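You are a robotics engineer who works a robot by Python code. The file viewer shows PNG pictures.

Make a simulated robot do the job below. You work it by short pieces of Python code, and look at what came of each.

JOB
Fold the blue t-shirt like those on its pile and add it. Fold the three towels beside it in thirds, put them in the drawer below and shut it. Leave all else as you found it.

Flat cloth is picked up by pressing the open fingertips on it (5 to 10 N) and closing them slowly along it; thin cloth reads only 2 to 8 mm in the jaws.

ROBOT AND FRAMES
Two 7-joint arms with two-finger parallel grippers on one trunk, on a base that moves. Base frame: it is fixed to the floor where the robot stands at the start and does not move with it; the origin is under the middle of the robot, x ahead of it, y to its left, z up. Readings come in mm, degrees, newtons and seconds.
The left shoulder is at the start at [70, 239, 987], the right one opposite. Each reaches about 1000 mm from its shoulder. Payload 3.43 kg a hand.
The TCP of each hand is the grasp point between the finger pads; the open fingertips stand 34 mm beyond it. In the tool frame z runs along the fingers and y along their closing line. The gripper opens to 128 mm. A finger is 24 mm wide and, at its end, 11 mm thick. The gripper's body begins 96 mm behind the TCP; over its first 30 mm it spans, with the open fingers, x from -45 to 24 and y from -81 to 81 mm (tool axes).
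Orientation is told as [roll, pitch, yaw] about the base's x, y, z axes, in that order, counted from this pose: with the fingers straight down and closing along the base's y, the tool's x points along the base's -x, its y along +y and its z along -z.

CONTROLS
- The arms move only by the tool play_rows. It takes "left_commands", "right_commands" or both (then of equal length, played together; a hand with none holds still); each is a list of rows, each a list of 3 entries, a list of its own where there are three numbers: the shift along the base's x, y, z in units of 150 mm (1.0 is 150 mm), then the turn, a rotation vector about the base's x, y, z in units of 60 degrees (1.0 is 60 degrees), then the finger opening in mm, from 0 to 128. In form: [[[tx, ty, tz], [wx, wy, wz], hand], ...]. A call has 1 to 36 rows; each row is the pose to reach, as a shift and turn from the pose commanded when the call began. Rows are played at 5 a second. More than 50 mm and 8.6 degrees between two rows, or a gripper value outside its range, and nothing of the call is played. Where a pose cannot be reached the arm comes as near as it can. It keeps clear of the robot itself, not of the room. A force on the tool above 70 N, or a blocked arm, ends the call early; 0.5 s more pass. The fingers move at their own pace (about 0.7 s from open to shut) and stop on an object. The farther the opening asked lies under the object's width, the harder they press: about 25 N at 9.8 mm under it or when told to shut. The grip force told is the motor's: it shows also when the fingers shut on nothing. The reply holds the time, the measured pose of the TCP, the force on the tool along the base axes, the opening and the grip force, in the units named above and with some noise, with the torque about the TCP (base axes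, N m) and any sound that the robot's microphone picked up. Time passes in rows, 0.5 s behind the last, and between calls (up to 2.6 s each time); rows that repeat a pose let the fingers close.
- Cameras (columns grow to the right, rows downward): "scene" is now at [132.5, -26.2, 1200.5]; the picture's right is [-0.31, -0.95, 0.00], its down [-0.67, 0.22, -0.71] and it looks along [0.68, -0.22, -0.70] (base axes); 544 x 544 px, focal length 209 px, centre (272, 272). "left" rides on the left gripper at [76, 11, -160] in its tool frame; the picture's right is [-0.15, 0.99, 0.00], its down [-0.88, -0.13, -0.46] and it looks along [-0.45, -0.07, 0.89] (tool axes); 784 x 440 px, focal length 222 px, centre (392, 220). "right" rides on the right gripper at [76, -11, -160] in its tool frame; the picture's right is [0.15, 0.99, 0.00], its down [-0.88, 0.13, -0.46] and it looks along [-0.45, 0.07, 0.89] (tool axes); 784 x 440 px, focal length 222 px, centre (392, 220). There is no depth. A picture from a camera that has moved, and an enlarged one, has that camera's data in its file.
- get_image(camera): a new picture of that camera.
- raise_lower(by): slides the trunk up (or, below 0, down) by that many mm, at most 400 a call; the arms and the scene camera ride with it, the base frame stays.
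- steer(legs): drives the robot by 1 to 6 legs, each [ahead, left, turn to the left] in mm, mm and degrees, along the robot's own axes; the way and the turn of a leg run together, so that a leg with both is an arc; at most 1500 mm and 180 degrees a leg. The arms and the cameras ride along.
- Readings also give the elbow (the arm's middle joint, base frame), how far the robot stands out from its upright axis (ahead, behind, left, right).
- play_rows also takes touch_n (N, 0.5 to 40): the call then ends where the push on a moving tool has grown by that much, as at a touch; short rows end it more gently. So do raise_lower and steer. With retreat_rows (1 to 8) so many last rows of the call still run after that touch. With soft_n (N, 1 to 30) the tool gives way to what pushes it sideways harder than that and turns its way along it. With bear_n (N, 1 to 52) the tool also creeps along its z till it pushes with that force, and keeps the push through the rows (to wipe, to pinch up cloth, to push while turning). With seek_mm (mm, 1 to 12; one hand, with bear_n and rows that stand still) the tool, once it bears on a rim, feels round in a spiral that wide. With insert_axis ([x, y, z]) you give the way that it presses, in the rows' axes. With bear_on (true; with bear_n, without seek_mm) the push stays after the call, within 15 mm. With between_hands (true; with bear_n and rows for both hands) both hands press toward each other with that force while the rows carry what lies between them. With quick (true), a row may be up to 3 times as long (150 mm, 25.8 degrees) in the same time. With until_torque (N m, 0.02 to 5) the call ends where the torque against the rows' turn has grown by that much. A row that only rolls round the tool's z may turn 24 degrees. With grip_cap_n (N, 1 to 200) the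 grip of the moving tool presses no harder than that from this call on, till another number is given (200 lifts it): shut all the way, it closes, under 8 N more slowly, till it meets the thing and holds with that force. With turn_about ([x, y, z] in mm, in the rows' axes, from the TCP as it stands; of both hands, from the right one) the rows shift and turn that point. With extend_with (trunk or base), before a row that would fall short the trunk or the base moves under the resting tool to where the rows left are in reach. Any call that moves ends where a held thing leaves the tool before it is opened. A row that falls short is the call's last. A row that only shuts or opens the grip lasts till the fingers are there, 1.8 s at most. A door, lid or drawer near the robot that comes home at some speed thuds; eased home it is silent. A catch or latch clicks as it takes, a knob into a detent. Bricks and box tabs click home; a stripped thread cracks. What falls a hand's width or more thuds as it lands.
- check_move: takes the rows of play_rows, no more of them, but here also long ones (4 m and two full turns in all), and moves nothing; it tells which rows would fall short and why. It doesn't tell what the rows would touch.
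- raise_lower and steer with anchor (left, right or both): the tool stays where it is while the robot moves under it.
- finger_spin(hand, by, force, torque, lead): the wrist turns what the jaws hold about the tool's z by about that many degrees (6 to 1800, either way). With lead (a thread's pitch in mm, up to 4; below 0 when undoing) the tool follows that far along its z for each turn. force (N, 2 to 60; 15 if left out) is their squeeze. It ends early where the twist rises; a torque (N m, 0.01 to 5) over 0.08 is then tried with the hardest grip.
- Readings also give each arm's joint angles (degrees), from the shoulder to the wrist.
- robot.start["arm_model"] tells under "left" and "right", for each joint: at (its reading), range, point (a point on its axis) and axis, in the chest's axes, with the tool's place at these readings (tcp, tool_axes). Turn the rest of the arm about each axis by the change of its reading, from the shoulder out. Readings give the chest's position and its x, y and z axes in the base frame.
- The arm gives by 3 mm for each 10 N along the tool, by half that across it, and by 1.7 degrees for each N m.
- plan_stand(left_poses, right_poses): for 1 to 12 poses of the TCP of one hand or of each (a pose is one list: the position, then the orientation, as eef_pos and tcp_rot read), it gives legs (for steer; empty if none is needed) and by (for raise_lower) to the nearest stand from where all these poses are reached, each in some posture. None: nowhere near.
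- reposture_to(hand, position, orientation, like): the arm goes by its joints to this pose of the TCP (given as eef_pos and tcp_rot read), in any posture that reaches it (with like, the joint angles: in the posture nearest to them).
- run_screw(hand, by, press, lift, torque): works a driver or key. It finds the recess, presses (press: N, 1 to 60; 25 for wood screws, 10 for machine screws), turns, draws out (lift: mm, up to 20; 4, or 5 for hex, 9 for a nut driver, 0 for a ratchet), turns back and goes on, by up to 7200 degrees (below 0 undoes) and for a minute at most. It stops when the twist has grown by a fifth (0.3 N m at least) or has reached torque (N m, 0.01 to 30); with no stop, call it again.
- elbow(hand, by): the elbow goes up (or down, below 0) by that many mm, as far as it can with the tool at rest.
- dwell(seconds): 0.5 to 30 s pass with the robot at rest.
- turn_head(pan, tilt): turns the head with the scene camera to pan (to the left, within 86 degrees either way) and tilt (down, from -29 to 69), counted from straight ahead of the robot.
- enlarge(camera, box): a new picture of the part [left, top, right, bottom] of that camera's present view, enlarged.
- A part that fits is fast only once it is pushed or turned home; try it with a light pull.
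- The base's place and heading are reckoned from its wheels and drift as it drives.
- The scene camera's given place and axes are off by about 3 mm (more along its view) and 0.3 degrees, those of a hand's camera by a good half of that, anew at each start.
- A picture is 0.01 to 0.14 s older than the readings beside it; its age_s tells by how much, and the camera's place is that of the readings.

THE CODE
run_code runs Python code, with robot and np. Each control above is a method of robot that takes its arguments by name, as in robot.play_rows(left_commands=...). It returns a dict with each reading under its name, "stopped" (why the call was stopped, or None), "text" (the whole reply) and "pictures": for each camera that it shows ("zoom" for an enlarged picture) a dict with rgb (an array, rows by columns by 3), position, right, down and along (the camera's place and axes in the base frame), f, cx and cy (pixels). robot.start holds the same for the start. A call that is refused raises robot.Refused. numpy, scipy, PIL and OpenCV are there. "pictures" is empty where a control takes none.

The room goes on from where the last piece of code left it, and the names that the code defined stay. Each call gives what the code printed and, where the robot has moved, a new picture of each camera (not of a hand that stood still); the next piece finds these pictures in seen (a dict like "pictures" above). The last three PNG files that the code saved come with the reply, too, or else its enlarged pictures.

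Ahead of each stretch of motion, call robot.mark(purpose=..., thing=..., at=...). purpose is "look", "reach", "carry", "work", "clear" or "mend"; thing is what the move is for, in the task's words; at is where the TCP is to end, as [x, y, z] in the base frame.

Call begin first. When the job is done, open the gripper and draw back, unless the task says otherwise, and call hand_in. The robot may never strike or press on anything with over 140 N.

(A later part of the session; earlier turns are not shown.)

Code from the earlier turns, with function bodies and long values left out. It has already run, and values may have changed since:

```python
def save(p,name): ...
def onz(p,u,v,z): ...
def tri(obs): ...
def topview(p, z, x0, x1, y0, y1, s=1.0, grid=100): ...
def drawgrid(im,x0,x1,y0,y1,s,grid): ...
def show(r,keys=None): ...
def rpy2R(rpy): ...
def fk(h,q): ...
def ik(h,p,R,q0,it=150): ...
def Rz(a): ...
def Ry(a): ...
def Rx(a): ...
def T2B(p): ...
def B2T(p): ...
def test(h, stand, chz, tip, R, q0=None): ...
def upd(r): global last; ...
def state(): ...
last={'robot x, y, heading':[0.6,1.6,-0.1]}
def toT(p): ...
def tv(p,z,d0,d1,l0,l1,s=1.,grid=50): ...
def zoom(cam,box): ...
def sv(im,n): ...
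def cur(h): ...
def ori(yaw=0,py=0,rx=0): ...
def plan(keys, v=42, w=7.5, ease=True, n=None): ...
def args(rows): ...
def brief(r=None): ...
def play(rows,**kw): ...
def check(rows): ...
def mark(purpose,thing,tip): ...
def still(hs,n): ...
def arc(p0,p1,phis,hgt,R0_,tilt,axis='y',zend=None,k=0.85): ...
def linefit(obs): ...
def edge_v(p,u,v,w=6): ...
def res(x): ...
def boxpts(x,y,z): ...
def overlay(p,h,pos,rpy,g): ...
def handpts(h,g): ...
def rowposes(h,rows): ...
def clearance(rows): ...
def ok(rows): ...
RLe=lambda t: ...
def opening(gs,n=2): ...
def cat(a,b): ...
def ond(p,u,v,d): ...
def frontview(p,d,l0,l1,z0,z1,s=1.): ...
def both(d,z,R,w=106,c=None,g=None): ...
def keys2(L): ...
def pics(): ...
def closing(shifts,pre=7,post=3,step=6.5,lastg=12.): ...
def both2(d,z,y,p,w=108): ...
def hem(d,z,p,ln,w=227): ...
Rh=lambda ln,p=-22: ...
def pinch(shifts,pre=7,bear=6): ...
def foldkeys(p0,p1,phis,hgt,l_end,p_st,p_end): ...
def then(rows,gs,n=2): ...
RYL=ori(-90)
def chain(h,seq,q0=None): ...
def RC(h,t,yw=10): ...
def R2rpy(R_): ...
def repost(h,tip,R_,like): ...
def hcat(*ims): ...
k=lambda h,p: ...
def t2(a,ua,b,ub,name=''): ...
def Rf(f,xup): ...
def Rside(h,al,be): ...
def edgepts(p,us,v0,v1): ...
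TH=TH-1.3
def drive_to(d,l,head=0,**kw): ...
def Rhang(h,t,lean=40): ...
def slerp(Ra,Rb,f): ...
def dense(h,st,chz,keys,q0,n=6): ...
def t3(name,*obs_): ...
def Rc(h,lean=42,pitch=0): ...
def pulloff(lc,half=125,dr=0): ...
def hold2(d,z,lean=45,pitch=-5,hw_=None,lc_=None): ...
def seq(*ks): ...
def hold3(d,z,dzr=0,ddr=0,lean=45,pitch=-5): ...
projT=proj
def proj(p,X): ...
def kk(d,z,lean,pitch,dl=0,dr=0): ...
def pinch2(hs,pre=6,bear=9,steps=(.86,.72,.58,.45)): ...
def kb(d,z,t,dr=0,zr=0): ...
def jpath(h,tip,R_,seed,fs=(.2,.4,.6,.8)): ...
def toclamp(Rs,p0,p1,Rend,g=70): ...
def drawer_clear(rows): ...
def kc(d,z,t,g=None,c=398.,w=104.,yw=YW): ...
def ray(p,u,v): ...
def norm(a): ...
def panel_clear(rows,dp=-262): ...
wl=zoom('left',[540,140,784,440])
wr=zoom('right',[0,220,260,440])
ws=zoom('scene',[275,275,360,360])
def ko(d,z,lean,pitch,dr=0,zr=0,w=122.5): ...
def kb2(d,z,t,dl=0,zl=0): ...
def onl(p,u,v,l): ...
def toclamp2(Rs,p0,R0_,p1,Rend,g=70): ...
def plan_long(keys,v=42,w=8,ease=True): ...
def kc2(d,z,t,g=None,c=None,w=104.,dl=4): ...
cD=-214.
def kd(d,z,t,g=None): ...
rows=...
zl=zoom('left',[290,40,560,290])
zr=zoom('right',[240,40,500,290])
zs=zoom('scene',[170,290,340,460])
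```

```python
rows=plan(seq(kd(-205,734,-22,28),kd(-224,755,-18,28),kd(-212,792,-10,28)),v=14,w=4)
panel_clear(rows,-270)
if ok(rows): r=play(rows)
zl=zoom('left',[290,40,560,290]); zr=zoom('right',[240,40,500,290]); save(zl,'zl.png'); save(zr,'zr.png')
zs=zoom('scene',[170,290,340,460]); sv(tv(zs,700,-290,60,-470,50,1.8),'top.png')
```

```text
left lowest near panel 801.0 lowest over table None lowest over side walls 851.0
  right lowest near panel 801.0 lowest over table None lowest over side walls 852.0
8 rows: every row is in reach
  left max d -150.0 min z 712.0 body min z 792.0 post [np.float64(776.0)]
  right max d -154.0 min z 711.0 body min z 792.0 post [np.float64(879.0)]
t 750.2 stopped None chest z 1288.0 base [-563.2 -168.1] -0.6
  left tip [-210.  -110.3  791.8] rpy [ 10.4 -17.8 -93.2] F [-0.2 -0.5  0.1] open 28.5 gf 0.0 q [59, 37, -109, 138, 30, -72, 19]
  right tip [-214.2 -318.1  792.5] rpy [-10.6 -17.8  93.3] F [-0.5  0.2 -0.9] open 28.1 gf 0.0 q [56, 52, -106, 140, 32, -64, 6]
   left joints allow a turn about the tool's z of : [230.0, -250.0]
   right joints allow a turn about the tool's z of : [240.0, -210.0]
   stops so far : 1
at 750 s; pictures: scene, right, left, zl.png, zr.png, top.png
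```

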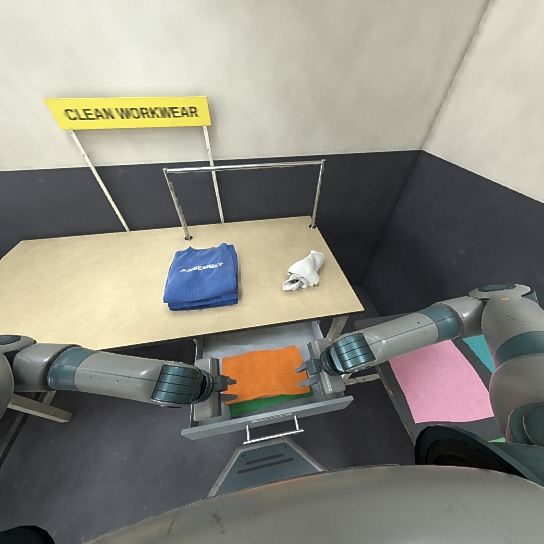

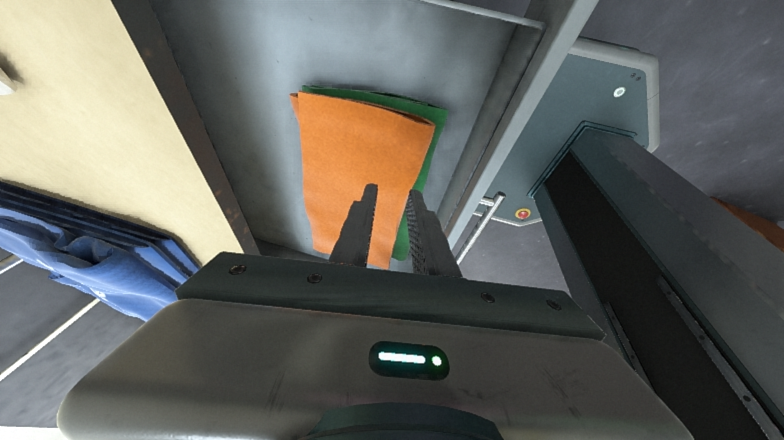

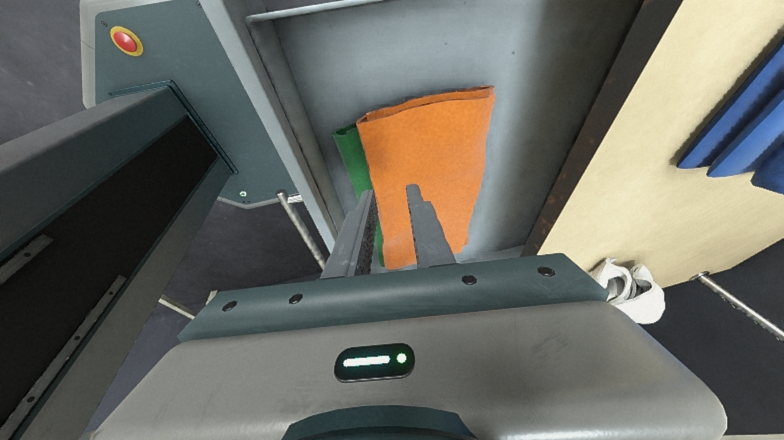

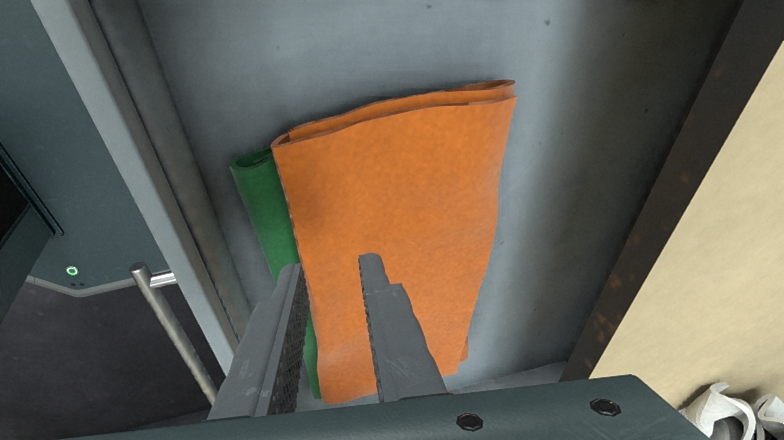

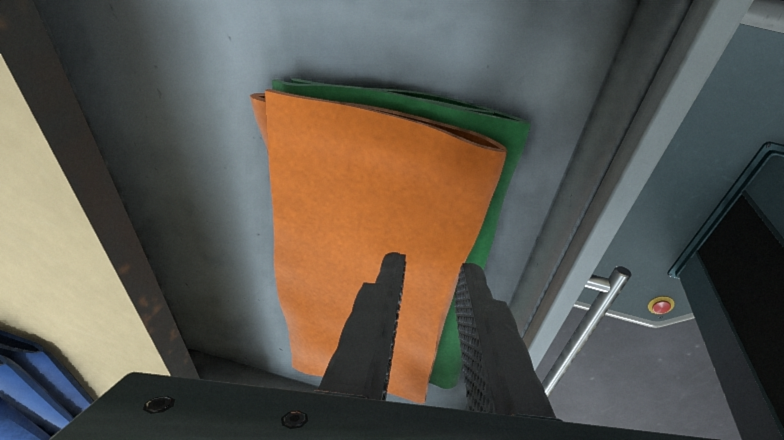

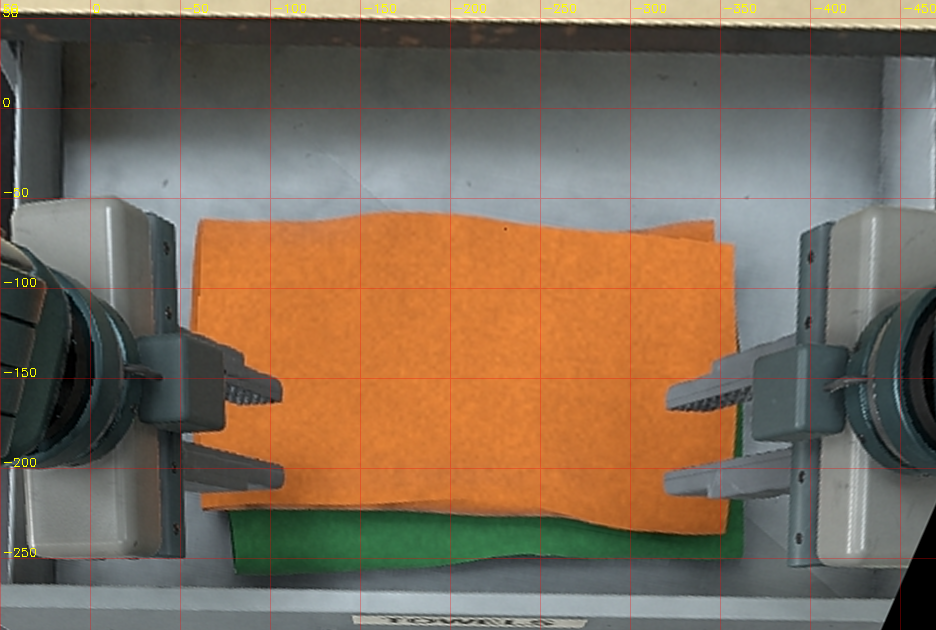

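```python
w1=zoom('scene',[272,238,336,302]); save(w1,'w1.png')
w2=zoom('left',[580,235,690,345]); save(w2,'w2.png')
im=hcat(np.array(wl['rgb']),np.array(wr['rgb']),np.array(ws['rgb'])); sv(im,'old.png')
print([toT(p)['position'] for p in (w1,w2,wl,wr,ws)])
```

```text
[array([-424.9, -184.6, 1501. ]), array([-226.8,   22. ,  952.1]), array([ 355.1, -160.1, 1113.1]), array([ 358. , -662.9, 1107.1]), array([-164.6, -213.6, 1499. ])]
at 750 s; pictures: w1.png, w2.png
```

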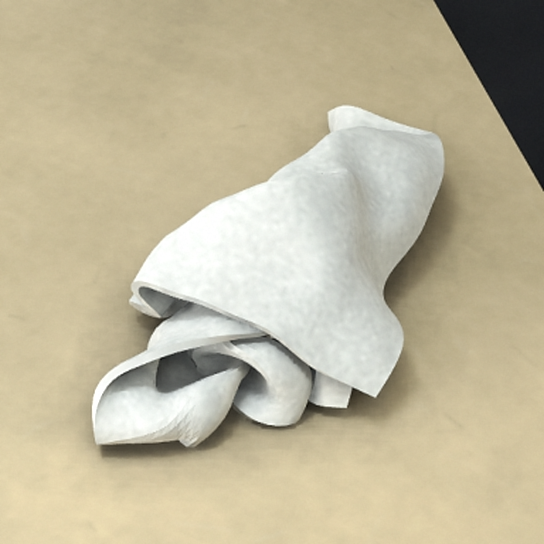

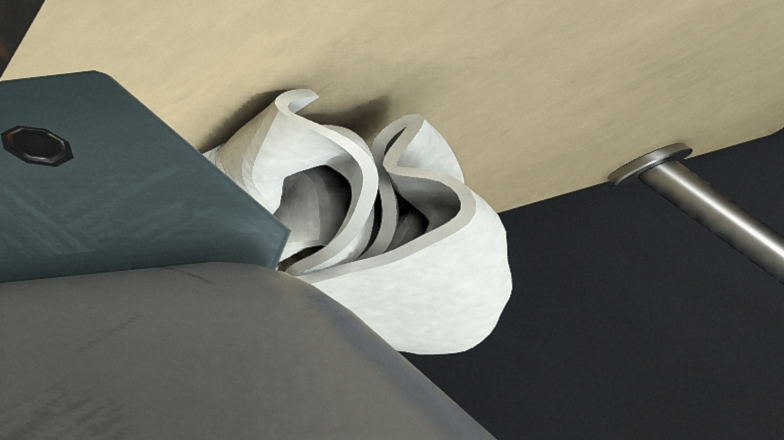

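```python
save(wl,'wl.png'); save(wr,'wr.png'); save(ws,'ws.png')
```

```text
at 750 s; pictures: wl.png, wr.png, ws.png
```

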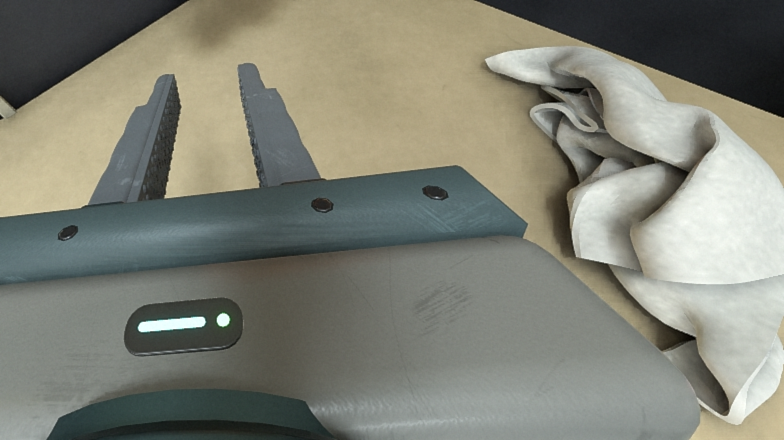

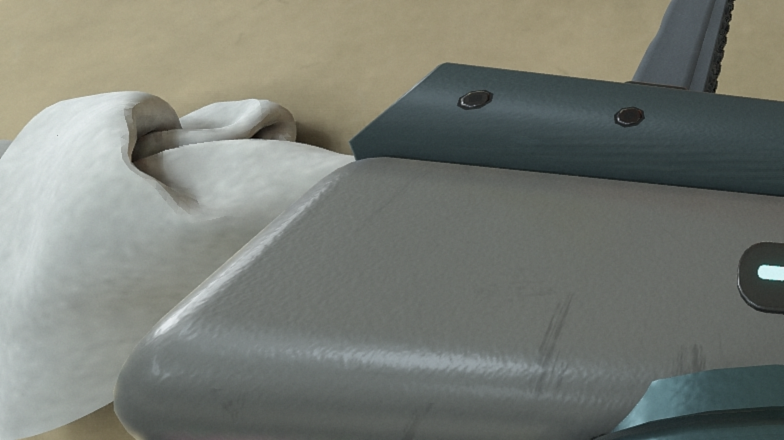

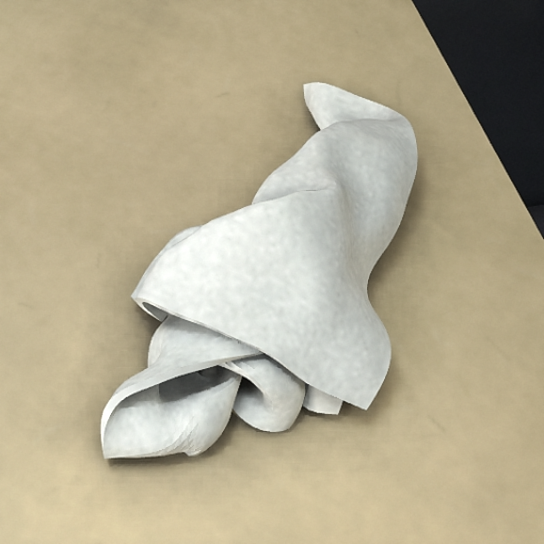

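```python
A=tv(w1,800.5,80,480,-600,-260,2,0); B=tv(ws,800.5,80,480,-600,-260,2,0)
sv(hcat(tv(w1,800.5,80,480,-620,-260,2),tv(ws,800.5,80,480,-620,-260,2)),'cmp.png')
print(onz(toT(w1),434,0,800.5),onz(toT(w1),544,190,800.5),onz(toT(ws),413,0,800.5),onz(toT(ws),544,238,800.5))
for nm,a,b in [('C1',(377,397),(366,409)),('C2',(97,445),(105,459)),('C3',(329,111),(305,84)),('X',(347,407),(338,414)),('left',(134,283),(132,297))]:
    t3(nm,(w1,*a),(ws,*b))
t3('C2',(ws,105,459),(wl,487,62)); t3('C2',(w1,97,445),(w2,318,96))
```

```text
[ 474.  -646.5  800.5] [ 283.  -643.4  800.5] [ 442.9 -640.2  800.5] [ 236.1 -638.1  800.5]
C1 [ 151.9 -493.5  793. ] [2.7 2.7]
C2 [ 151.3 -341.9  788.4] [2.3 2.3]
C3 [ 393.7 -546.6  784.5] [3.1 3.1]
X [ 156.3 -480.1  783. ] [2.3 2.3]
left [ 223.2 -374.8  830.3] [4.3 4.3]
C2 [ 255.2 -380.2  847.7] [126.1 126.1]
C2 [ 135.3 -336.8  813.5] [4.1 4.1]
at 750 s; pictures: cmp.png
```

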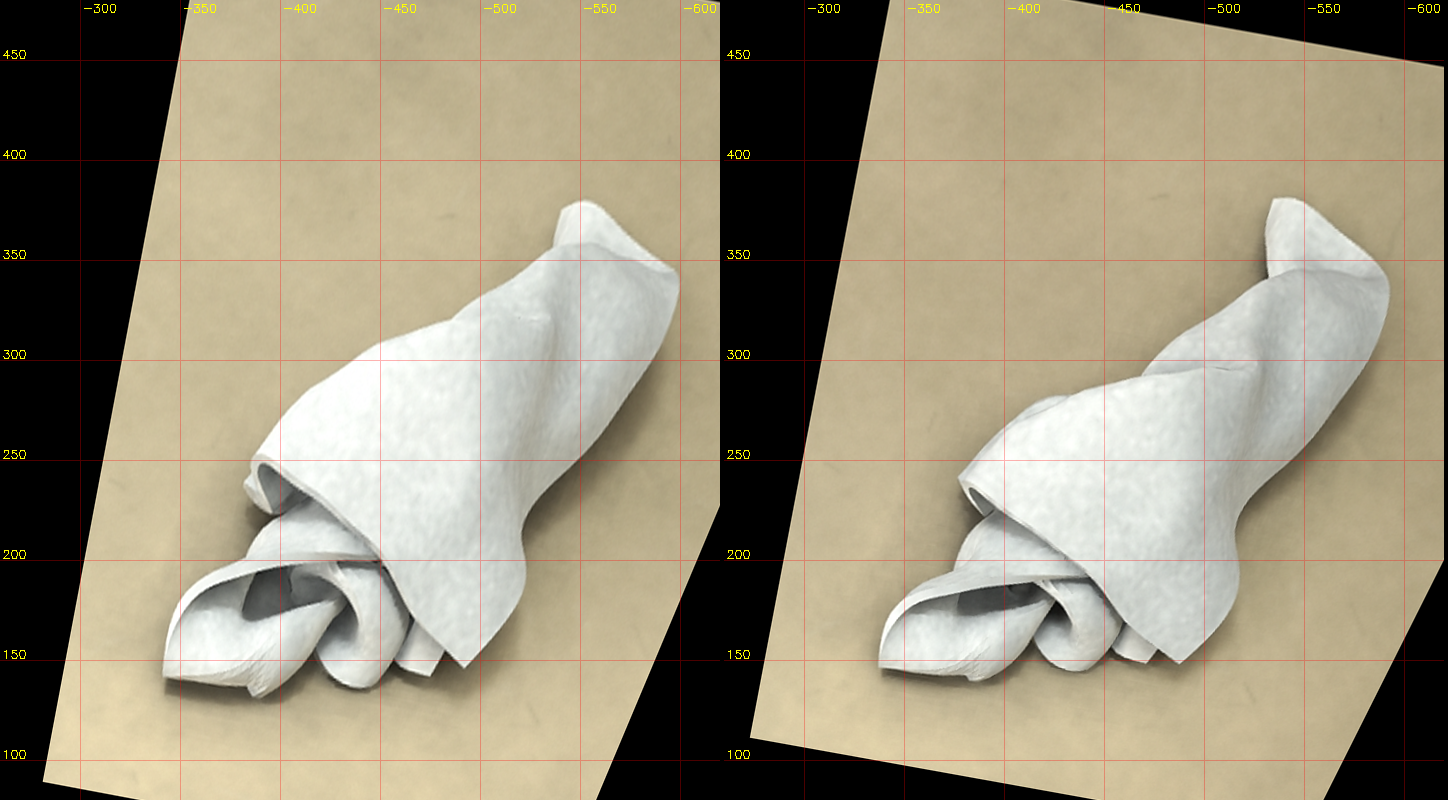

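```python
def shifted(p,dv):
    q=dict(p); q['position']=(np.array(p['position'])+Rz(TH)@np.array(dv,float)).tolist(); return q
ws2,wl2,wr2=[shifted(p,[-8,-7,0]) for p in (ws,wl,wr)]
for nm,a,b in [('C1',(377,397),(366,409)),('C2',(97,445),(105,459)),('C3',(329,111),(305,84)),('X',(347,407),(338,414)),('left',(134,283),(132,297)),('tongue',(188,446),(192,456)),('neck',(384,296),(367,290))]:
    X=t3(nm,(w1,*a),(ws2,*b))
for X in [(135,-338,813),(135,-492,815),(140,-476,805),(365,-540,812),(205,-378,850)]:
    print(X,np.round(projT(wl2,X)),np.round(projT(wr2,X)))
sv(hcat(tv(wl2,820,80,480,-620,-260,2),tv(wr2,820,80,480,-620,-260,2)),'cmp.png')
```

```text
C1 [ 133.4 -487.3  816.4] [1.1 1.1]
C2 [ 134.3 -341.3  809.2] [1.7 1.7]
C3 [ 364.8 -537.5  810.6] [0.7 0.7]
X [ 137.8 -474.5  806.5] [1.5 1.5]
left [ 203.7 -373.1  850.5] [0.3 0.3]
tongue [ 130.5 -388.7  802.7] [2.2 2.2]
neck [ 205.8 -517.2  812.5] [1.3 1.3]
(135, -338, 813) [724. 431.] [-24. 158.]
(135, -492, 815) [785. 243.] [ 36. 421.]
(140, -476, 805) [752. 257.] [ 72. 374.]
(365, -540, 812) [478.  58.] [592. 122.]
(205, -378, 850) [651. 275.] [108.  94.]
at 750 s; pictures: cmp.png
```

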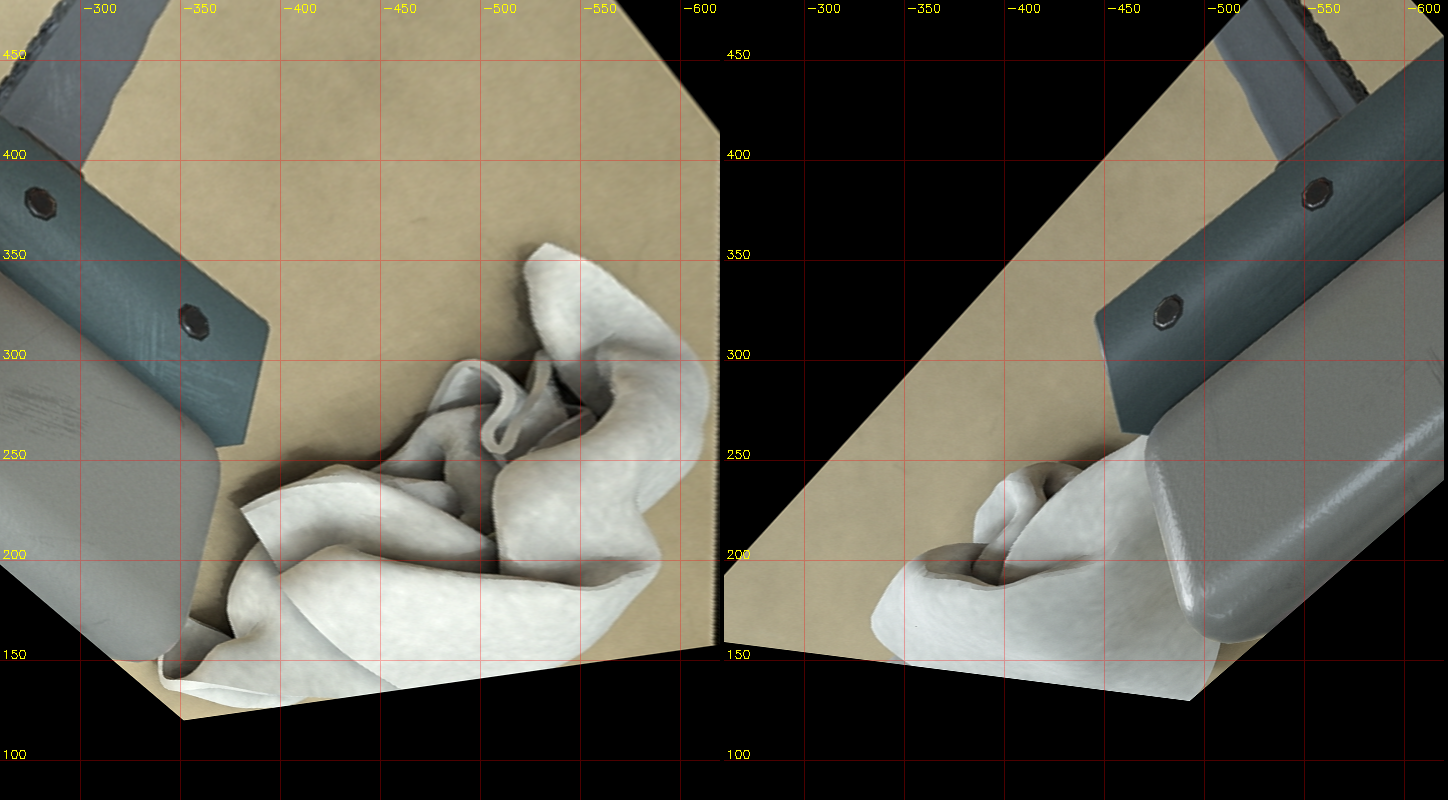

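```python
def RX(a,tilt=0,td=0):
    # fingers down, tool x at heading a (deg, table frame); tilt: fingertips lean toward heading td
    R=Rz(a-90)@RYL
    return Rz(td)@Ry(-tilt)@Rz(-td)@R
print(RX(90).round(2),RX(-90).round(2))
ST=(-350,-200)
ql=dense('left',ST,1288,[((3,-142,792),cur('left')[1]),((60,-200,930),RX(110)),((120,-420,930),RX(140)),((150,-485,880),RX(148)),((150,-485,805),RX(148)),((150,-470,900),RX(140)),((200,-300,1200),RX(100,20,0))],last['left_joint angles'])
qr=dense('right',ST,1288,[((0,-350,792),cur('right')[1]),((90,-450,930),RX(-90)),((270,-570,930),RX(-90)),((330,-555,900),RX(-20)),((345,-545,805),RX(40)),((330,-540,900),RX(10)),((230,-540,1200),RX(-80,20,0))],last['right_joint angles'])
print(last['stands out'])
```

```text
[[-0.  1.  0.]
 [ 1.  0.  0.]
 [ 0.  0. -1.]] [[ 0. -1.  0.]
 [-1. -0.  0.]
 [ 0.  0. -1.]]
    (60, -200, 930) [ 78.  16. -93. 124.  77. -91.  38.] 0.1 [ 131.  130. 1199.]
    (120, -420, 930) [ 77. -12. -89.  84.  77. -92.  56.] 0 [ 122.  -82. 1196.]
    (150, -485, 880) [ 72. -21. -90.  62.  72. -88.  52.] 18.2 [  91. -144. 1169.]
    (150, -485, 805) [ 63. -21. -90.  55.  64. -85.  48.] 34.3 [  69. -144. 1115.]
    (150, -470, 900) [ 73. -20. -88.  67.  72. -91.  46.] 24.4 [  96. -136. 1174.]
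    (200, -300, 1200) [ 101.    3.  -77.  101.   84. -104.   17.] 0.1 [ 140.   29. 1382.]
    (90, -450, 930) [  85.   54. -101.  132.   78.  -81.  -11.] 0.1 [  -5. -769. 1261.]
    (270, -570, 930) [  87.   53. -100.   94.   87.  -78.  -49.] 0 [   2. -763. 1270.]
    (330, -555, 900) [  85.   45. -100.   80.   89.  -76. -124.] 0.1 [  46. -718. 1254.]
    (345, -545, 805) [  85.   39. -116.   74.   92.  -60. -170.] 7.0 [  64. -689. 1222.]
    (330, -540, 900) [  91.   42. -111.   81.   94.  -70. -153.] 4.8 [  58. -705. 1284.]
    (230, -540, 1200) [ 123.   61. -106.  118.   94.  -84.  -45.] 0 [ -78. -797. 1412.]
[460.0, 300.0, 550.0, 640.0]
at 750 s; pictures: none, as the robot has not moved
```

```python
def testH(h,st,hd,chz,tip,R_,q0):
    p=Rz(-hd)@(np.array(tip,float)-[st[0],st[1],0]); q,e,a,el=test(h,(0,0),chz,p,Rz(-hd)@R_,q0)
    return q,e,a,Rz(hd)@el+[st[0],st[1],0]
for st,hd in [((-350,-200),-10),((-340,-200),-15),((-335,-195),-20),((-330,-190),-25)]:
  for chz in (1288,1200):
    q,e,a,el=testH('left',st,hd,chz,(150,-487,805),RX(148),[63,-15,-90,55,64,-85,48]); print(st,hd,chz,'L',q.round(),e,a,el.round())
    q,e,a,el=testH('right',st,hd,chz,(345,-545,805),RX(20),[85,39,-116,74,92,-60,-150]); print('      R',q.round(),e,a,el.round())
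```

```text
(-350, -200) -10 1288 L [ 64. -11. -88.  67.  64. -86.  56.] 0.0 0.0 [ 110. -153. 1110.]
      R [  78.   23. -104.   58.   90.  -68. -170.] 2.7 3.6 [  45. -652. 1198.]
(-350, -200) -10 1200 L [ 71. -10. -84.  74.  69. -93.  60.] 0.0 0.0 [ 131. -149. 1067.]
      R [  84.   26.  -99.   64.   90.  -77. -170.] 0.8 1.2 [  41. -673. 1152.]
(-340, -200) -15 1288 L [ 64.  -5. -87.  74.  64. -88.  62.] 0.2 0.0 [ 143. -150. 1104.]
      R [  78.   16. -104.   55.   90.  -69. -170.] 4.1 5.3 [  39. -642. 1196.]
(-340, -200) -15 1200 L [ 70.  -4. -83.  81.  69. -94.  65.] 0.1 0.0 [ 163. -149. 1061.]
      R [  83.   19.  -99.   61.   90.  -77. -170.] 1.9 2.8 [  35. -664. 1150.]
(-335, -195) -20 1288 L [ 64.   1. -86.  79.  64. -88.  66.] 0.0 0.0 [ 167. -150. 1101.]
      R [  76.   10. -100.   50.   87.  -71. -170.] 6.7 8.7 [  30. -624. 1201.]
(-335, -195) -20 1200 L [ 70.   2. -83.  85.  69. -95.  70.] 0.0 0.0 [ 187. -151. 1058.]
      R [  85.   12. -103.   56.   94.  -75. -170.] 4.2 6.1 [  23. -648. 1138.]
(-330, -190) -25 1288 L [ 63.   6. -86.  84.  64. -88.  70.] 0.0 0.0 [ 191. -152. 1099.]
      R [  78.    3. -107.   45.   93.  -68. -170.] 10.2 12.0 [  12. -608. 1179.]
(-330, -190) -25 1200 L [ 69.   7. -82.  90.  70. -95.  74.] 0.0 0.0 [ 210. -155. 1055.]
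      R [  84.    6. -103.   51.   93.  -76. -170.] 6.7 9.4 [  12. -629. 1134.]
at 750 s; pictures: none, as the robot has not moved
```

```python
off=np.array([-563.2+365,-168.1+200,0])
mark('reach','white towel',[345,-545,805])
rows=plan({'left':[([-190,-95,860],RX(90,8,-30),28),(np.array([40,-10,985])+off,RX(90,20,0),28)],
           'right':[([-180,-340,860],RX(-90,8,40),30),(np.array([300,-548,915])+off,RX(-90),44)]},v=42)
if ok(rows):
    panel_clear(rows,-270)
    r=play(rows)
    r=drive_to(-365,-200); brief(r)
    P=pics()
    zr=zoom('right',[240,40,540,260]); save(zr,'zr.png')
    sv(tv(P['right'],812,200,440,-640,-440,4),'top.png')
```

```text
12 rows: left hand would fall short: row 6, 7, 8, 9, 10, 11, 12 (row 6: joint 4 at its end (1 is at the shoulder); short by 11.0 mm and 1.0 degrees; the last pose is in reach with the trunk moved by 150.0 mm; with extend_with the robot looks for a place from which the rows are in reach)
  left max d -108.0 min z 802.0 body min z 890.0 post [np.float64(728.0)]
  right max d 183.0 min z 803.0 body min z 892.0 post [np.float64(723.0)]
at 750 s; pictures: scene
```

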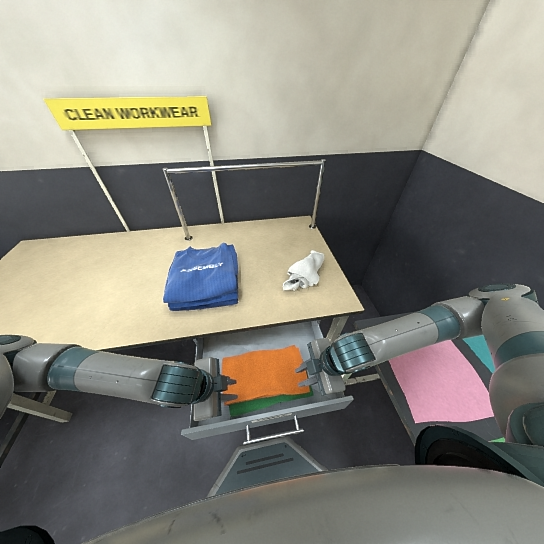

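```python
rows=plan({'left':[([-180,-90,860],RX(90,8,-30),28),(np.array([150,-10,985])+off,RX(90,12,0),28)],
           'right':[([-180,-340,860],RX(-90,8,40),30),(np.array([300,-548,915])+off,RX(-90),44)]},v=42)
if ok(rows):
    panel_clear(rows,-270)
    r=play(rows)
    r=drive_to(-365,-200); brief(r)
    P=pics()
    zr=zoom('right',[240,40,540,260]); save(zr,'zr.png')
    sv(tv(P['right'],812,200,440,-640,-440,4),'top.png')
```

```text
12 rows: every row is in reach
  left max d 4.0 min z 802.0 body min z 890.0 post [np.float64(609.0)]
  right max d 183.0 min z 803.0 body min z 892.0 post [np.float64(723.0)]
  left lowest near panel 914.0 lowest over table 1126.0 lowest over side walls 955.0
  right lowest near panel 915.0 lowest over table 906.0 lowest over side walls 905.0
t 753.4 stopped None chest z 1286.8 base [-563.2 -168.1] -0.6
  left tip [-47.7  22.8 984.6] rpy [ 12.    0.2 -90.3] F [-0.8  0.  -0.2] open 28.5 gf 0.0 q [88, 47, -95, 132, 73, -86, -4]
  right tip [ 102.6 -516.3  914. ] rpy [ 0.1  0.2 89.9] F [ 0.   0.2 -0.4] open 44.1 gf 0.1 q [84, 46, -96, 86, 86, -80, -51]
   left joints allow a turn about the tool's z of : [170.0, -180.0]
   right joints allow a turn about the tool's z of : [220.0, -120.0]
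   stops so far : 1
t 755.7 stopped None chest z 1286.8 base [-358.9 -199.8] -0.4
  left tip [152.4  -6.9 983.7] rpy [ 11.9   0.2 -90. ] F [-0.9  0.2  0.5] open 28.5 gf 0.1 q [88, 46, -95, 132, 73, -86, -3]
  right tip [ 305.8 -543.8  913.2] rpy [ 0.2  0.2 90.3] F [ 0.2  0.6 -0.5] open 44.1 gf 0.1 q [84, 46, -96, 86, 86, -80, -50]
   stops so far : 1
at 756 s; pictures: scene, right, left, zr.png, top.png
```

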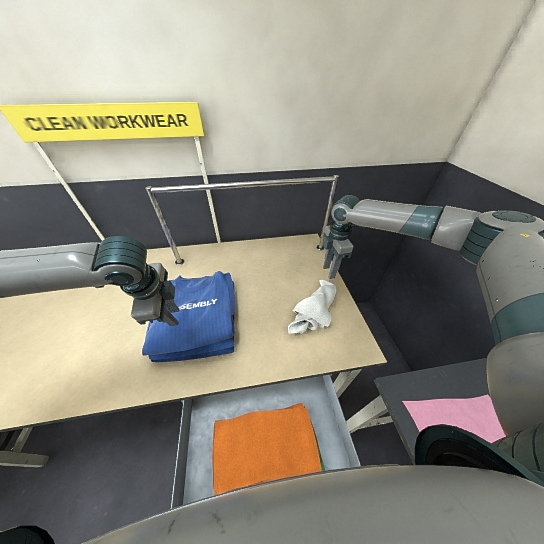

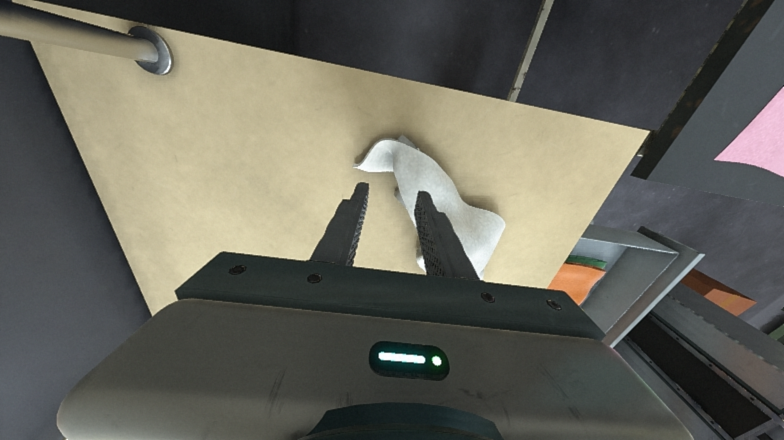

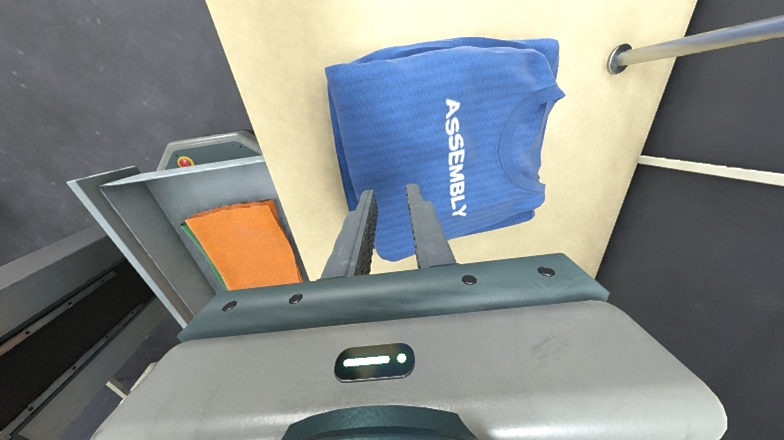

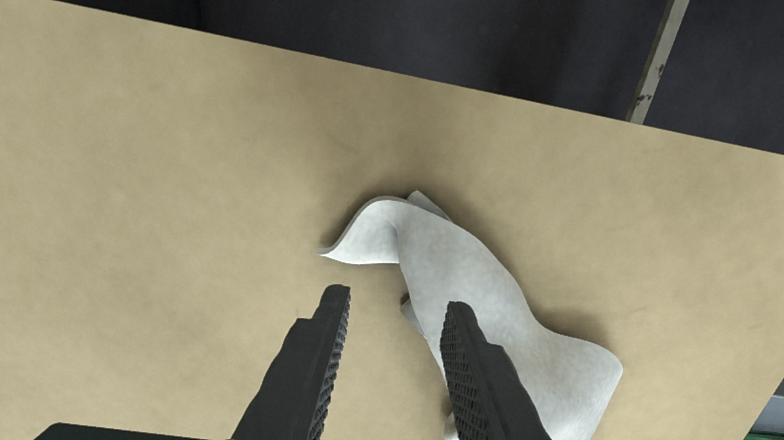

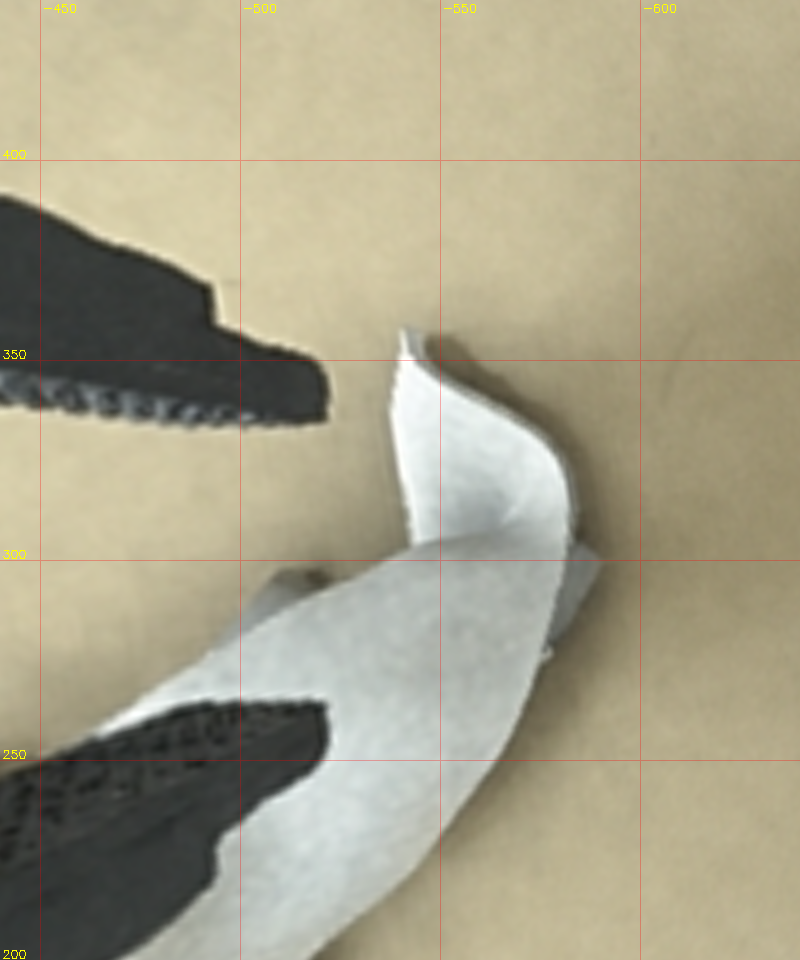

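```python
zr=zoom('right',[335,110,445,200]); save(zr,'zr.png')
zs=zoom('scene',[300,270,350,320]); save(zs,'zs.png')
for c in ['left']:
    print(np.round(projT(P[c],(350,-545,815))))
```

```text
[476. 341.]
at 756 s; pictures: zr.png, zs.png
```

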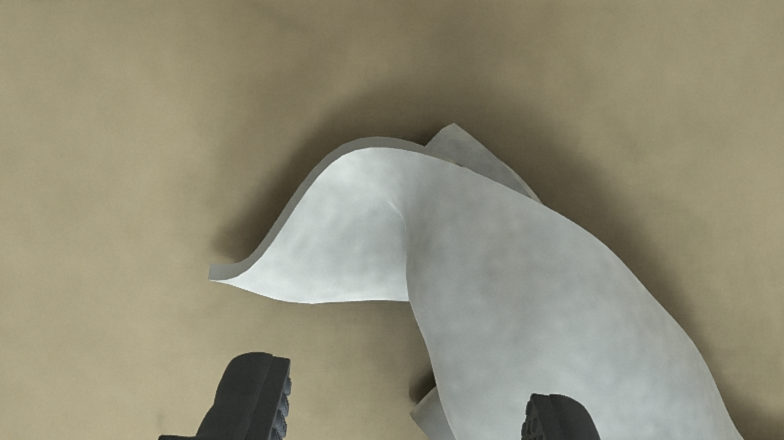

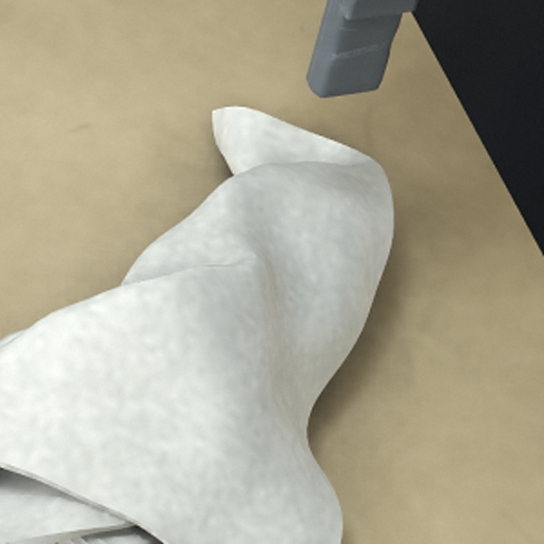

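```python
def curve3(pa,ca,pb,cb):
    cb=np.array(cb,float); s=np.r_[0,np.cumsum(np.linalg.norm(np.diff(cb,axis=0),axis=1))]; ss=np.linspace(0,s[-1],200)
    C=np.c_[np.interp(ss,s,cb[:,0]),np.interp(ss,s,cb[:,1])]; out=[]
    for u,v in ca:
        res=[tri([(toT(pa),u,v),(toT(pb),*c)]) for c in C]; e=np.array([max(x[1]) for x in res]); i=e.argmin()
        print((u,v),C[i].round(),res[i][0].round(1),round(e[i],1)); out.append(res[i][0])
    return np.array(out)
t3('tip',(zr,210,279),(zs,212,111))
curve3(zr,[(240,275),(270,243),(300,200),(335,160),(375,148),(420,153)],zs,[(212,111),(228,106),(245,107),(290,124),(340,144),(370,158),(387,178),(394,215),(388,260),(372,305)])
print('lower edge'); 
for z in (803,810): print([onz(toT(zr),u,v,z).round() .tolist() for u,v in [(260,295),(305,303),(408,301)]],[onz(toT(zs),u,v,z).round().tolist() for u,v in [(213,135),(222,158),(233,175)]])
```

```text
tip [ 360.  -538.9  811.1] [2.6 2.6]
(240, 275) [252. 110.] [ 348.5 -546.8  825.1] 0.1
(270, 243) [279. 120.] [ 341.6 -556.   824.5] 0.1
(300, 200) [310. 132.] [ 335.5 -567.2  821.8] 0.0
(335, 160) [342. 145.] [ 327.9 -578.   820.3] 0.0
(375, 148) [364. 155.] [ 318.3 -582.8  823.7] 0.1
(420, 153) [379. 169.] [ 307.3 -583.8  827.7] 0.0
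lower edge
[[345.0, -536.0, 803.0], [332.0, -536.0, 803.0], [303.0, -541.0, 803.0]] [[356.0, -537.0, 803.0], [344.0, -537.0, 803.0], [334.0, -538.0, 803.0]]
[[344.0, -538.0, 810.0], [332.0, -538.0, 810.0], [304.0, -543.0, 810.0]] [[351.0, -534.0, 810.0], [338.0, -533.0, 810.0], [329.0, -535.0, 810.0]]
at 756 s; pictures: none, as the robot has not moved
```

```python
ST=(-359,-200)
def RX2(a,tilt,td=0): return RX(a,tilt,td)
keys=[(cur('right')[0],cur('right')[1]),((340,-554,805),RX(-115)),((330,-545,900),RX(-130)),((280,-480,1050),RX(-170,10)),((200,-400,1250),RX(-210,25)),((130,-330,1420),RX(-245,40)),((90,-320,1250),RX(-250,25)),((380,-320,963),RX(-250,10)),((260,-320,829),RX(-250,45))]
q=dense('right',ST,1288,keys,last['right_joint angles'])
q=dense('right',ST,1288,[keys[5],keys[5]]+[(k[0],RX(-270,t)) for k,t in zip(keys[6:],(25,10,45))],[90,30,-120,110,-100,60,0])
```

```text
(340, -554, 805) [ 74.  39. -96.  68.  84. -71. -35.] 0 [  50. -685. 1190.]
    (330, -545, 900) [ 81.  43. -95.  78.  86. -79. -15.] 0.3 [  42. -709. 1238.]
    (280, -480, 1050) [ 93.  49. -90. 105.  84. -86.  46.] 0 [  17. -740. 1306.]
    (200, -400, 1250) [112.  45. -82. 123.  92. -96. 108.] 0.1 [  10. -720. 1416.]
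    (130, -330, 1420) [ 133.   35.  -76.  123.  101. -101.  154.] 0 [ -25. -658. 1548.]
    (90, -320, 1250) [133.  35. -96. 136. 104. -82. 170.] 0 [ -16. -655. 1541.]
    (380, -320, 963) [ 89.  23. -99.  79.  83. -76. 127.] 0.1 [ 119. -577. 1280.]
    (260, -320, 829) [ 59.  33. -98. 117.  10. -82. 165.] 0 [  32. -648. 1094.]
    (130, -330, 1420) [148.  36. -96. 123. -74.  87. -29.] 0 [ -94. -663. 1600.]
    (90, -320, 1250) [ 139.   34. -104.  136.  -75.   76.    8.] 0 [ -40. -650. 1569.]
    (380, -320, 963) [  99.   20. -117.   79.  -85.   63.  -32.] 0.1 [ 121. -558. 1342.]
    (260, -320, 829) [  92.   14. -145.  117. -162.   71.   50.] 0.5 [ 133. -525. 1281.]
at 756 s; pictures: none, as the robot has not moved
```

```python
rows=plan({'right':[([336,-553,860],RX(-110),42),([340,-554,830],RX(-115),42),([340,-554,811],RX(-115),42)]},v=22,w=7)
if ok(rows):
    r=play(rows)
    zr=zoom('right',[320,120,470,240]); save(zr,'zr0.png')
    r=pinch2(['right'],pre=3,bear=6)
    zr=zoom('right',[320,120,470,240]); save(zr,'zr.png')
    zs=zoom('scene',[300,262,350,312]); save(zs,'zs.png')
```

```text
7 rows: every row is in reach
  right max d 433.0 min z 811.0 body min z 905.0 post [np.float64(654.0)]
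t 757.7 stopped None chest z 1286.0 base [-358.9 -199.9] -0.4
  left tip [151.2  -6.7 984.6] rpy [ 12.    0.2 -90. ] F [-0.3 -0.1  0. ] open 28.5 gf 0.1 q [88, 46, -95, 132, 73, -86, -3]
  right tip [ 339.2 -554.1  811.6] rpy [ 0.1  0.1 64.9] F [-0.1  0.1  0.4] open 44.1 gf 0.5 q [75, 40, -96, 70, 84, -72, -34]
   right joints allow a turn about the tool's z of : [210.0, -130.0]
   stops so far : 1
t 760.4 stopped None chest z 1286.1 base [-358.9 -199.9] -0.4
  left tip [151.   -6.4 984.5] rpy [ 12.    0.1 -89.9] F [-0.4  0.  -0.2] open 28.5 gf 0.0 q [88, 46, -95, 132, 73, -86, -3]
  right tip [ 339.1 -553.5  806.9] rpy [ 0.1  0.1 64.8] F [-0.9  0.7  5.7] open 3.1 gf 17.8 q [75, 39, -96, 69, 84, -71, -34]
   left_mean force : [-0.4, -0.11, -0.09]
   right_mean force : [-0.66, 0.29, 3.8]
   right joints allow a turn about the tool's z of : [210.0, -130.0]
   stops so far : 1
at 760 s; pictures: scene, right, zr0.png, zr.png, zs.png
```

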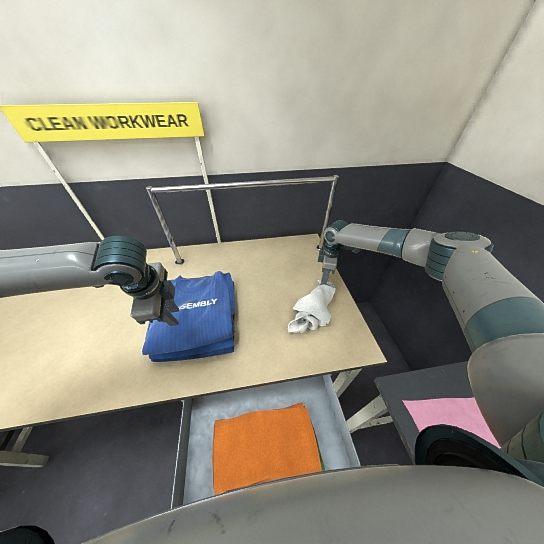

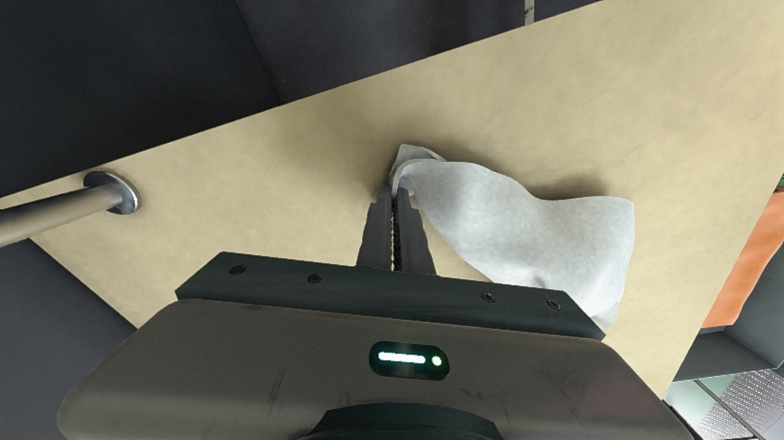

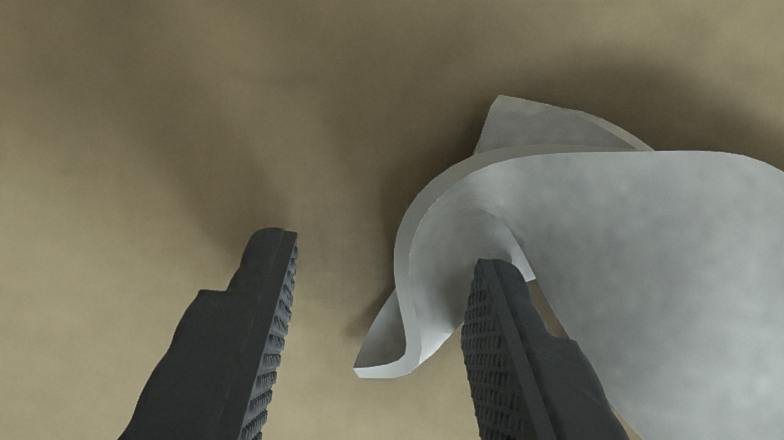

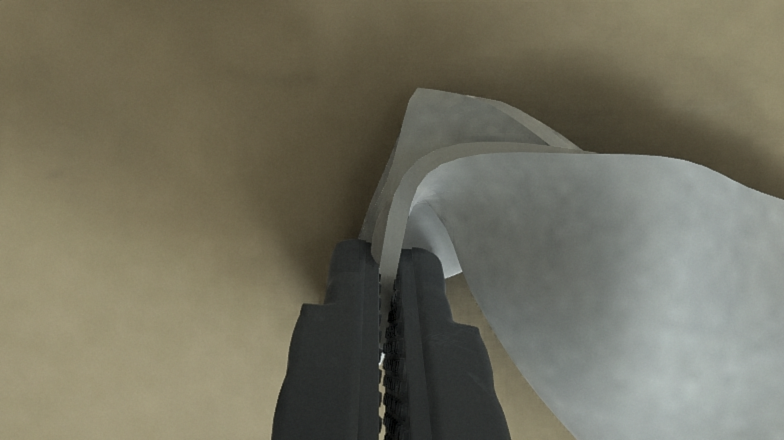

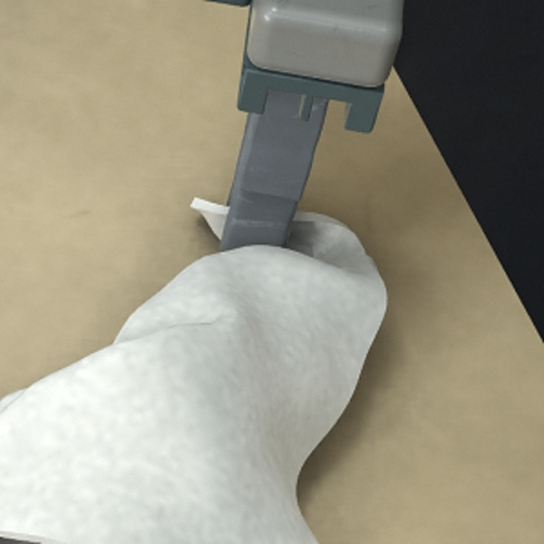

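```python
def jtrace(h,qa,qb,n=10):
    x,y,hd=last['robot x, y, heading']; st=B2T([x,y,0])[:2]; chz=last['chest position'][2]
    for f in np.linspace(0,1,n+1):
        p,RR,_,_=fk(h,np.array(qa)+(np.array(qb)-qa)*f)
        print('  ',round(f,1),(p+34*RR[:,2]+[st[0]+5,st[1],chz]).round(),'z',RR[:,2].round(2),'x',RR[:,0].round(2))
qa=dense('right',ST,1286,[cur('right'),((325,-540,900),RX(-120)),((290,-500,1050),RX(-130,5))],last['right_joint angles'])
for tip,R_,seed in [((90,-300,1400),RX(90,45),[148,36,-96,123,-74,87,-29]),((90,-300,1400),Rx(30)@RX(90,45),[110,50,-96,110,-40,60,0]),((70,-280,1400),Rx(45)@RX(90,50),[100,50,-96,110,-40,60,0])]:
    qb,e,a,el=test('right',ST,1286,tip,R_,seed); print(qb.round(),e,a,el.round(),R_[:,2].round(2))
    jtrace('right',qa,qb)
```

```text
(325, -540, 900) [ 82.  44. -95.  80.  86. -79. -23.] 0.3 [  41. -711. 1238.]
    (290, -500, 1050) [ 94.  48. -91.  97.  89. -88.  -1.] 0 [  23. -734. 1310.]
[152.  32. -95. 132. -76.  83.   8.] 0.2 0.0 [-110. -637. 1624.] [ 0.7  0.  -0.7]
   0.0 [ 290. -500. 1050.] z [ 0.1  0.  -1. ] x [-0.6 -0.8 -0.1]
   0.1 [ 396. -448. 1147.] z [ 0.6  0.1 -0.8] x [-0.4 -0.8 -0.4]
   0.2 [ 447. -372. 1287.] z [ 0.8  0.3 -0.5] x [-0.  -0.9 -0.5]
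   0.3 [ 421. -279. 1431.] z [ 0.8  0.5 -0.1] x [ 0.4 -0.8 -0.4]
   0.4 [ 324. -186. 1532.] z [0.6 0.8 0.1] x [ 0.8 -0.6 -0.1]
   0.5 [ 192. -116. 1562.] z [0.3 0.9 0.1] x [ 0.9 -0.3  0.3]
   0.6 [  73.  -85. 1523.] z [-0.   1.  -0.1] x [0.8 0.1 0.7]
   0.7 [   4. -100. 1445.] z [-0.1  0.9 -0.5] x [0.4 0.5 0.8]
   0.8 [  -1. -153. 1375.] z [ 0.1  0.6 -0.8] x [0.1 0.8 0.6]
   0.9 [  40. -226. 1354.] z [ 0.4  0.3 -0.9] x [-0.   0.9  0.3]
   1.0 [  90. -300. 1400.] z [ 0.7  0.  -0.7] x [-0.  1.  0.]
[149.  48. -93. 139. -83.  67.  24.] 0.0 0.0 [-125. -733. 1554.] [ 0.7  0.3 -0.6]
   0.0 [ 290. -500. 1050.] z [ 0.1  0.  -1. ] x [-0.6 -0.8 -0.1]
   0.1 [ 391. -469. 1141.] z [ 0.5  0.1 -0.8] x [-0.5 -0.8 -0.3]
   0.2 [ 443. -416. 1276.] z [ 0.8  0.2 -0.5] x [-0.1 -0.8 -0.5]
   0.3 [ 427. -342. 1417.] z [ 0.9  0.4 -0.1] x [ 0.3 -0.8 -0.5]
   0.4 [ 347. -262. 1525.] z [0.7 0.7 0.1] x [ 0.7 -0.7 -0.2]
   0.5 [ 229. -193. 1572.] z [0.5 0.9 0.2] x [ 0.8 -0.5  0.2]
   0.6 [ 114. -152. 1552.] z [0.2 1.  0.1] x [ 0.8 -0.2  0.6]
   0.7 [  38. -147. 1487.] z [ 0.1  1.  -0.2] x [0.6 0.2 0.8]
   0.8 [  18. -177. 1417.] z [ 0.1  0.8 -0.5] x [0.3 0.5 0.8]
   0.9 [  45. -233. 1380.] z [ 0.4  0.6 -0.7] x [0.1 0.7 0.7]
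   1.0 [  90. -300. 1400.] z [ 0.7  0.3 -0.6] x [-0.   0.9  0.5]
[148.  50. -90. 142. -96.  63.  48.] 53.3 6.7 [-126. -743. 1543.] [ 0.8  0.5 -0.5]
   0.0 [ 290. -500. 1050.] z [ 0.1  0.  -1. ] x [-0.6 -0.8 -0.1]
   0.1 [ 393. -474. 1144.] z [ 0.6  0.  -0.8] x [-0.5 -0.8 -0.4]
   0.2 [ 446. -423. 1284.] z [ 0.9  0.2 -0.5] x [-0.1 -0.8 -0.6]
   0.3 [ 426. -350. 1431.] z [ 0.9  0.4 -0.1] x [ 0.3 -0.8 -0.5]
   0.4 [ 341. -270. 1541.] z [0.7 0.6 0.2] x [ 0.7 -0.7 -0.3]
   0.5 [ 220. -201. 1585.] z [0.5 0.8 0.3] x [ 0.9 -0.5  0.1]
   0.6 [ 107. -159. 1561.] z [0.2 1.  0.1] x [ 0.8 -0.2  0.5]
   0.7 [  38. -152. 1496.] z [ 0.1  1.  -0.2] x [0.7 0.1 0.7]
   0.8 [  27. -178. 1433.] z [ 0.2  0.9 -0.5] x [0.4 0.3 0.8]
   0.9 [  60. -227. 1410.] z [ 0.5  0.7 -0.6] x [0.2 0.5 0.8]
   1.0 [ 100. -284. 1446.] z [ 0.8  0.5 -0.4] x [0.  0.6 0.8]
at 760 s; pictures: none, as the robot has not moved
```

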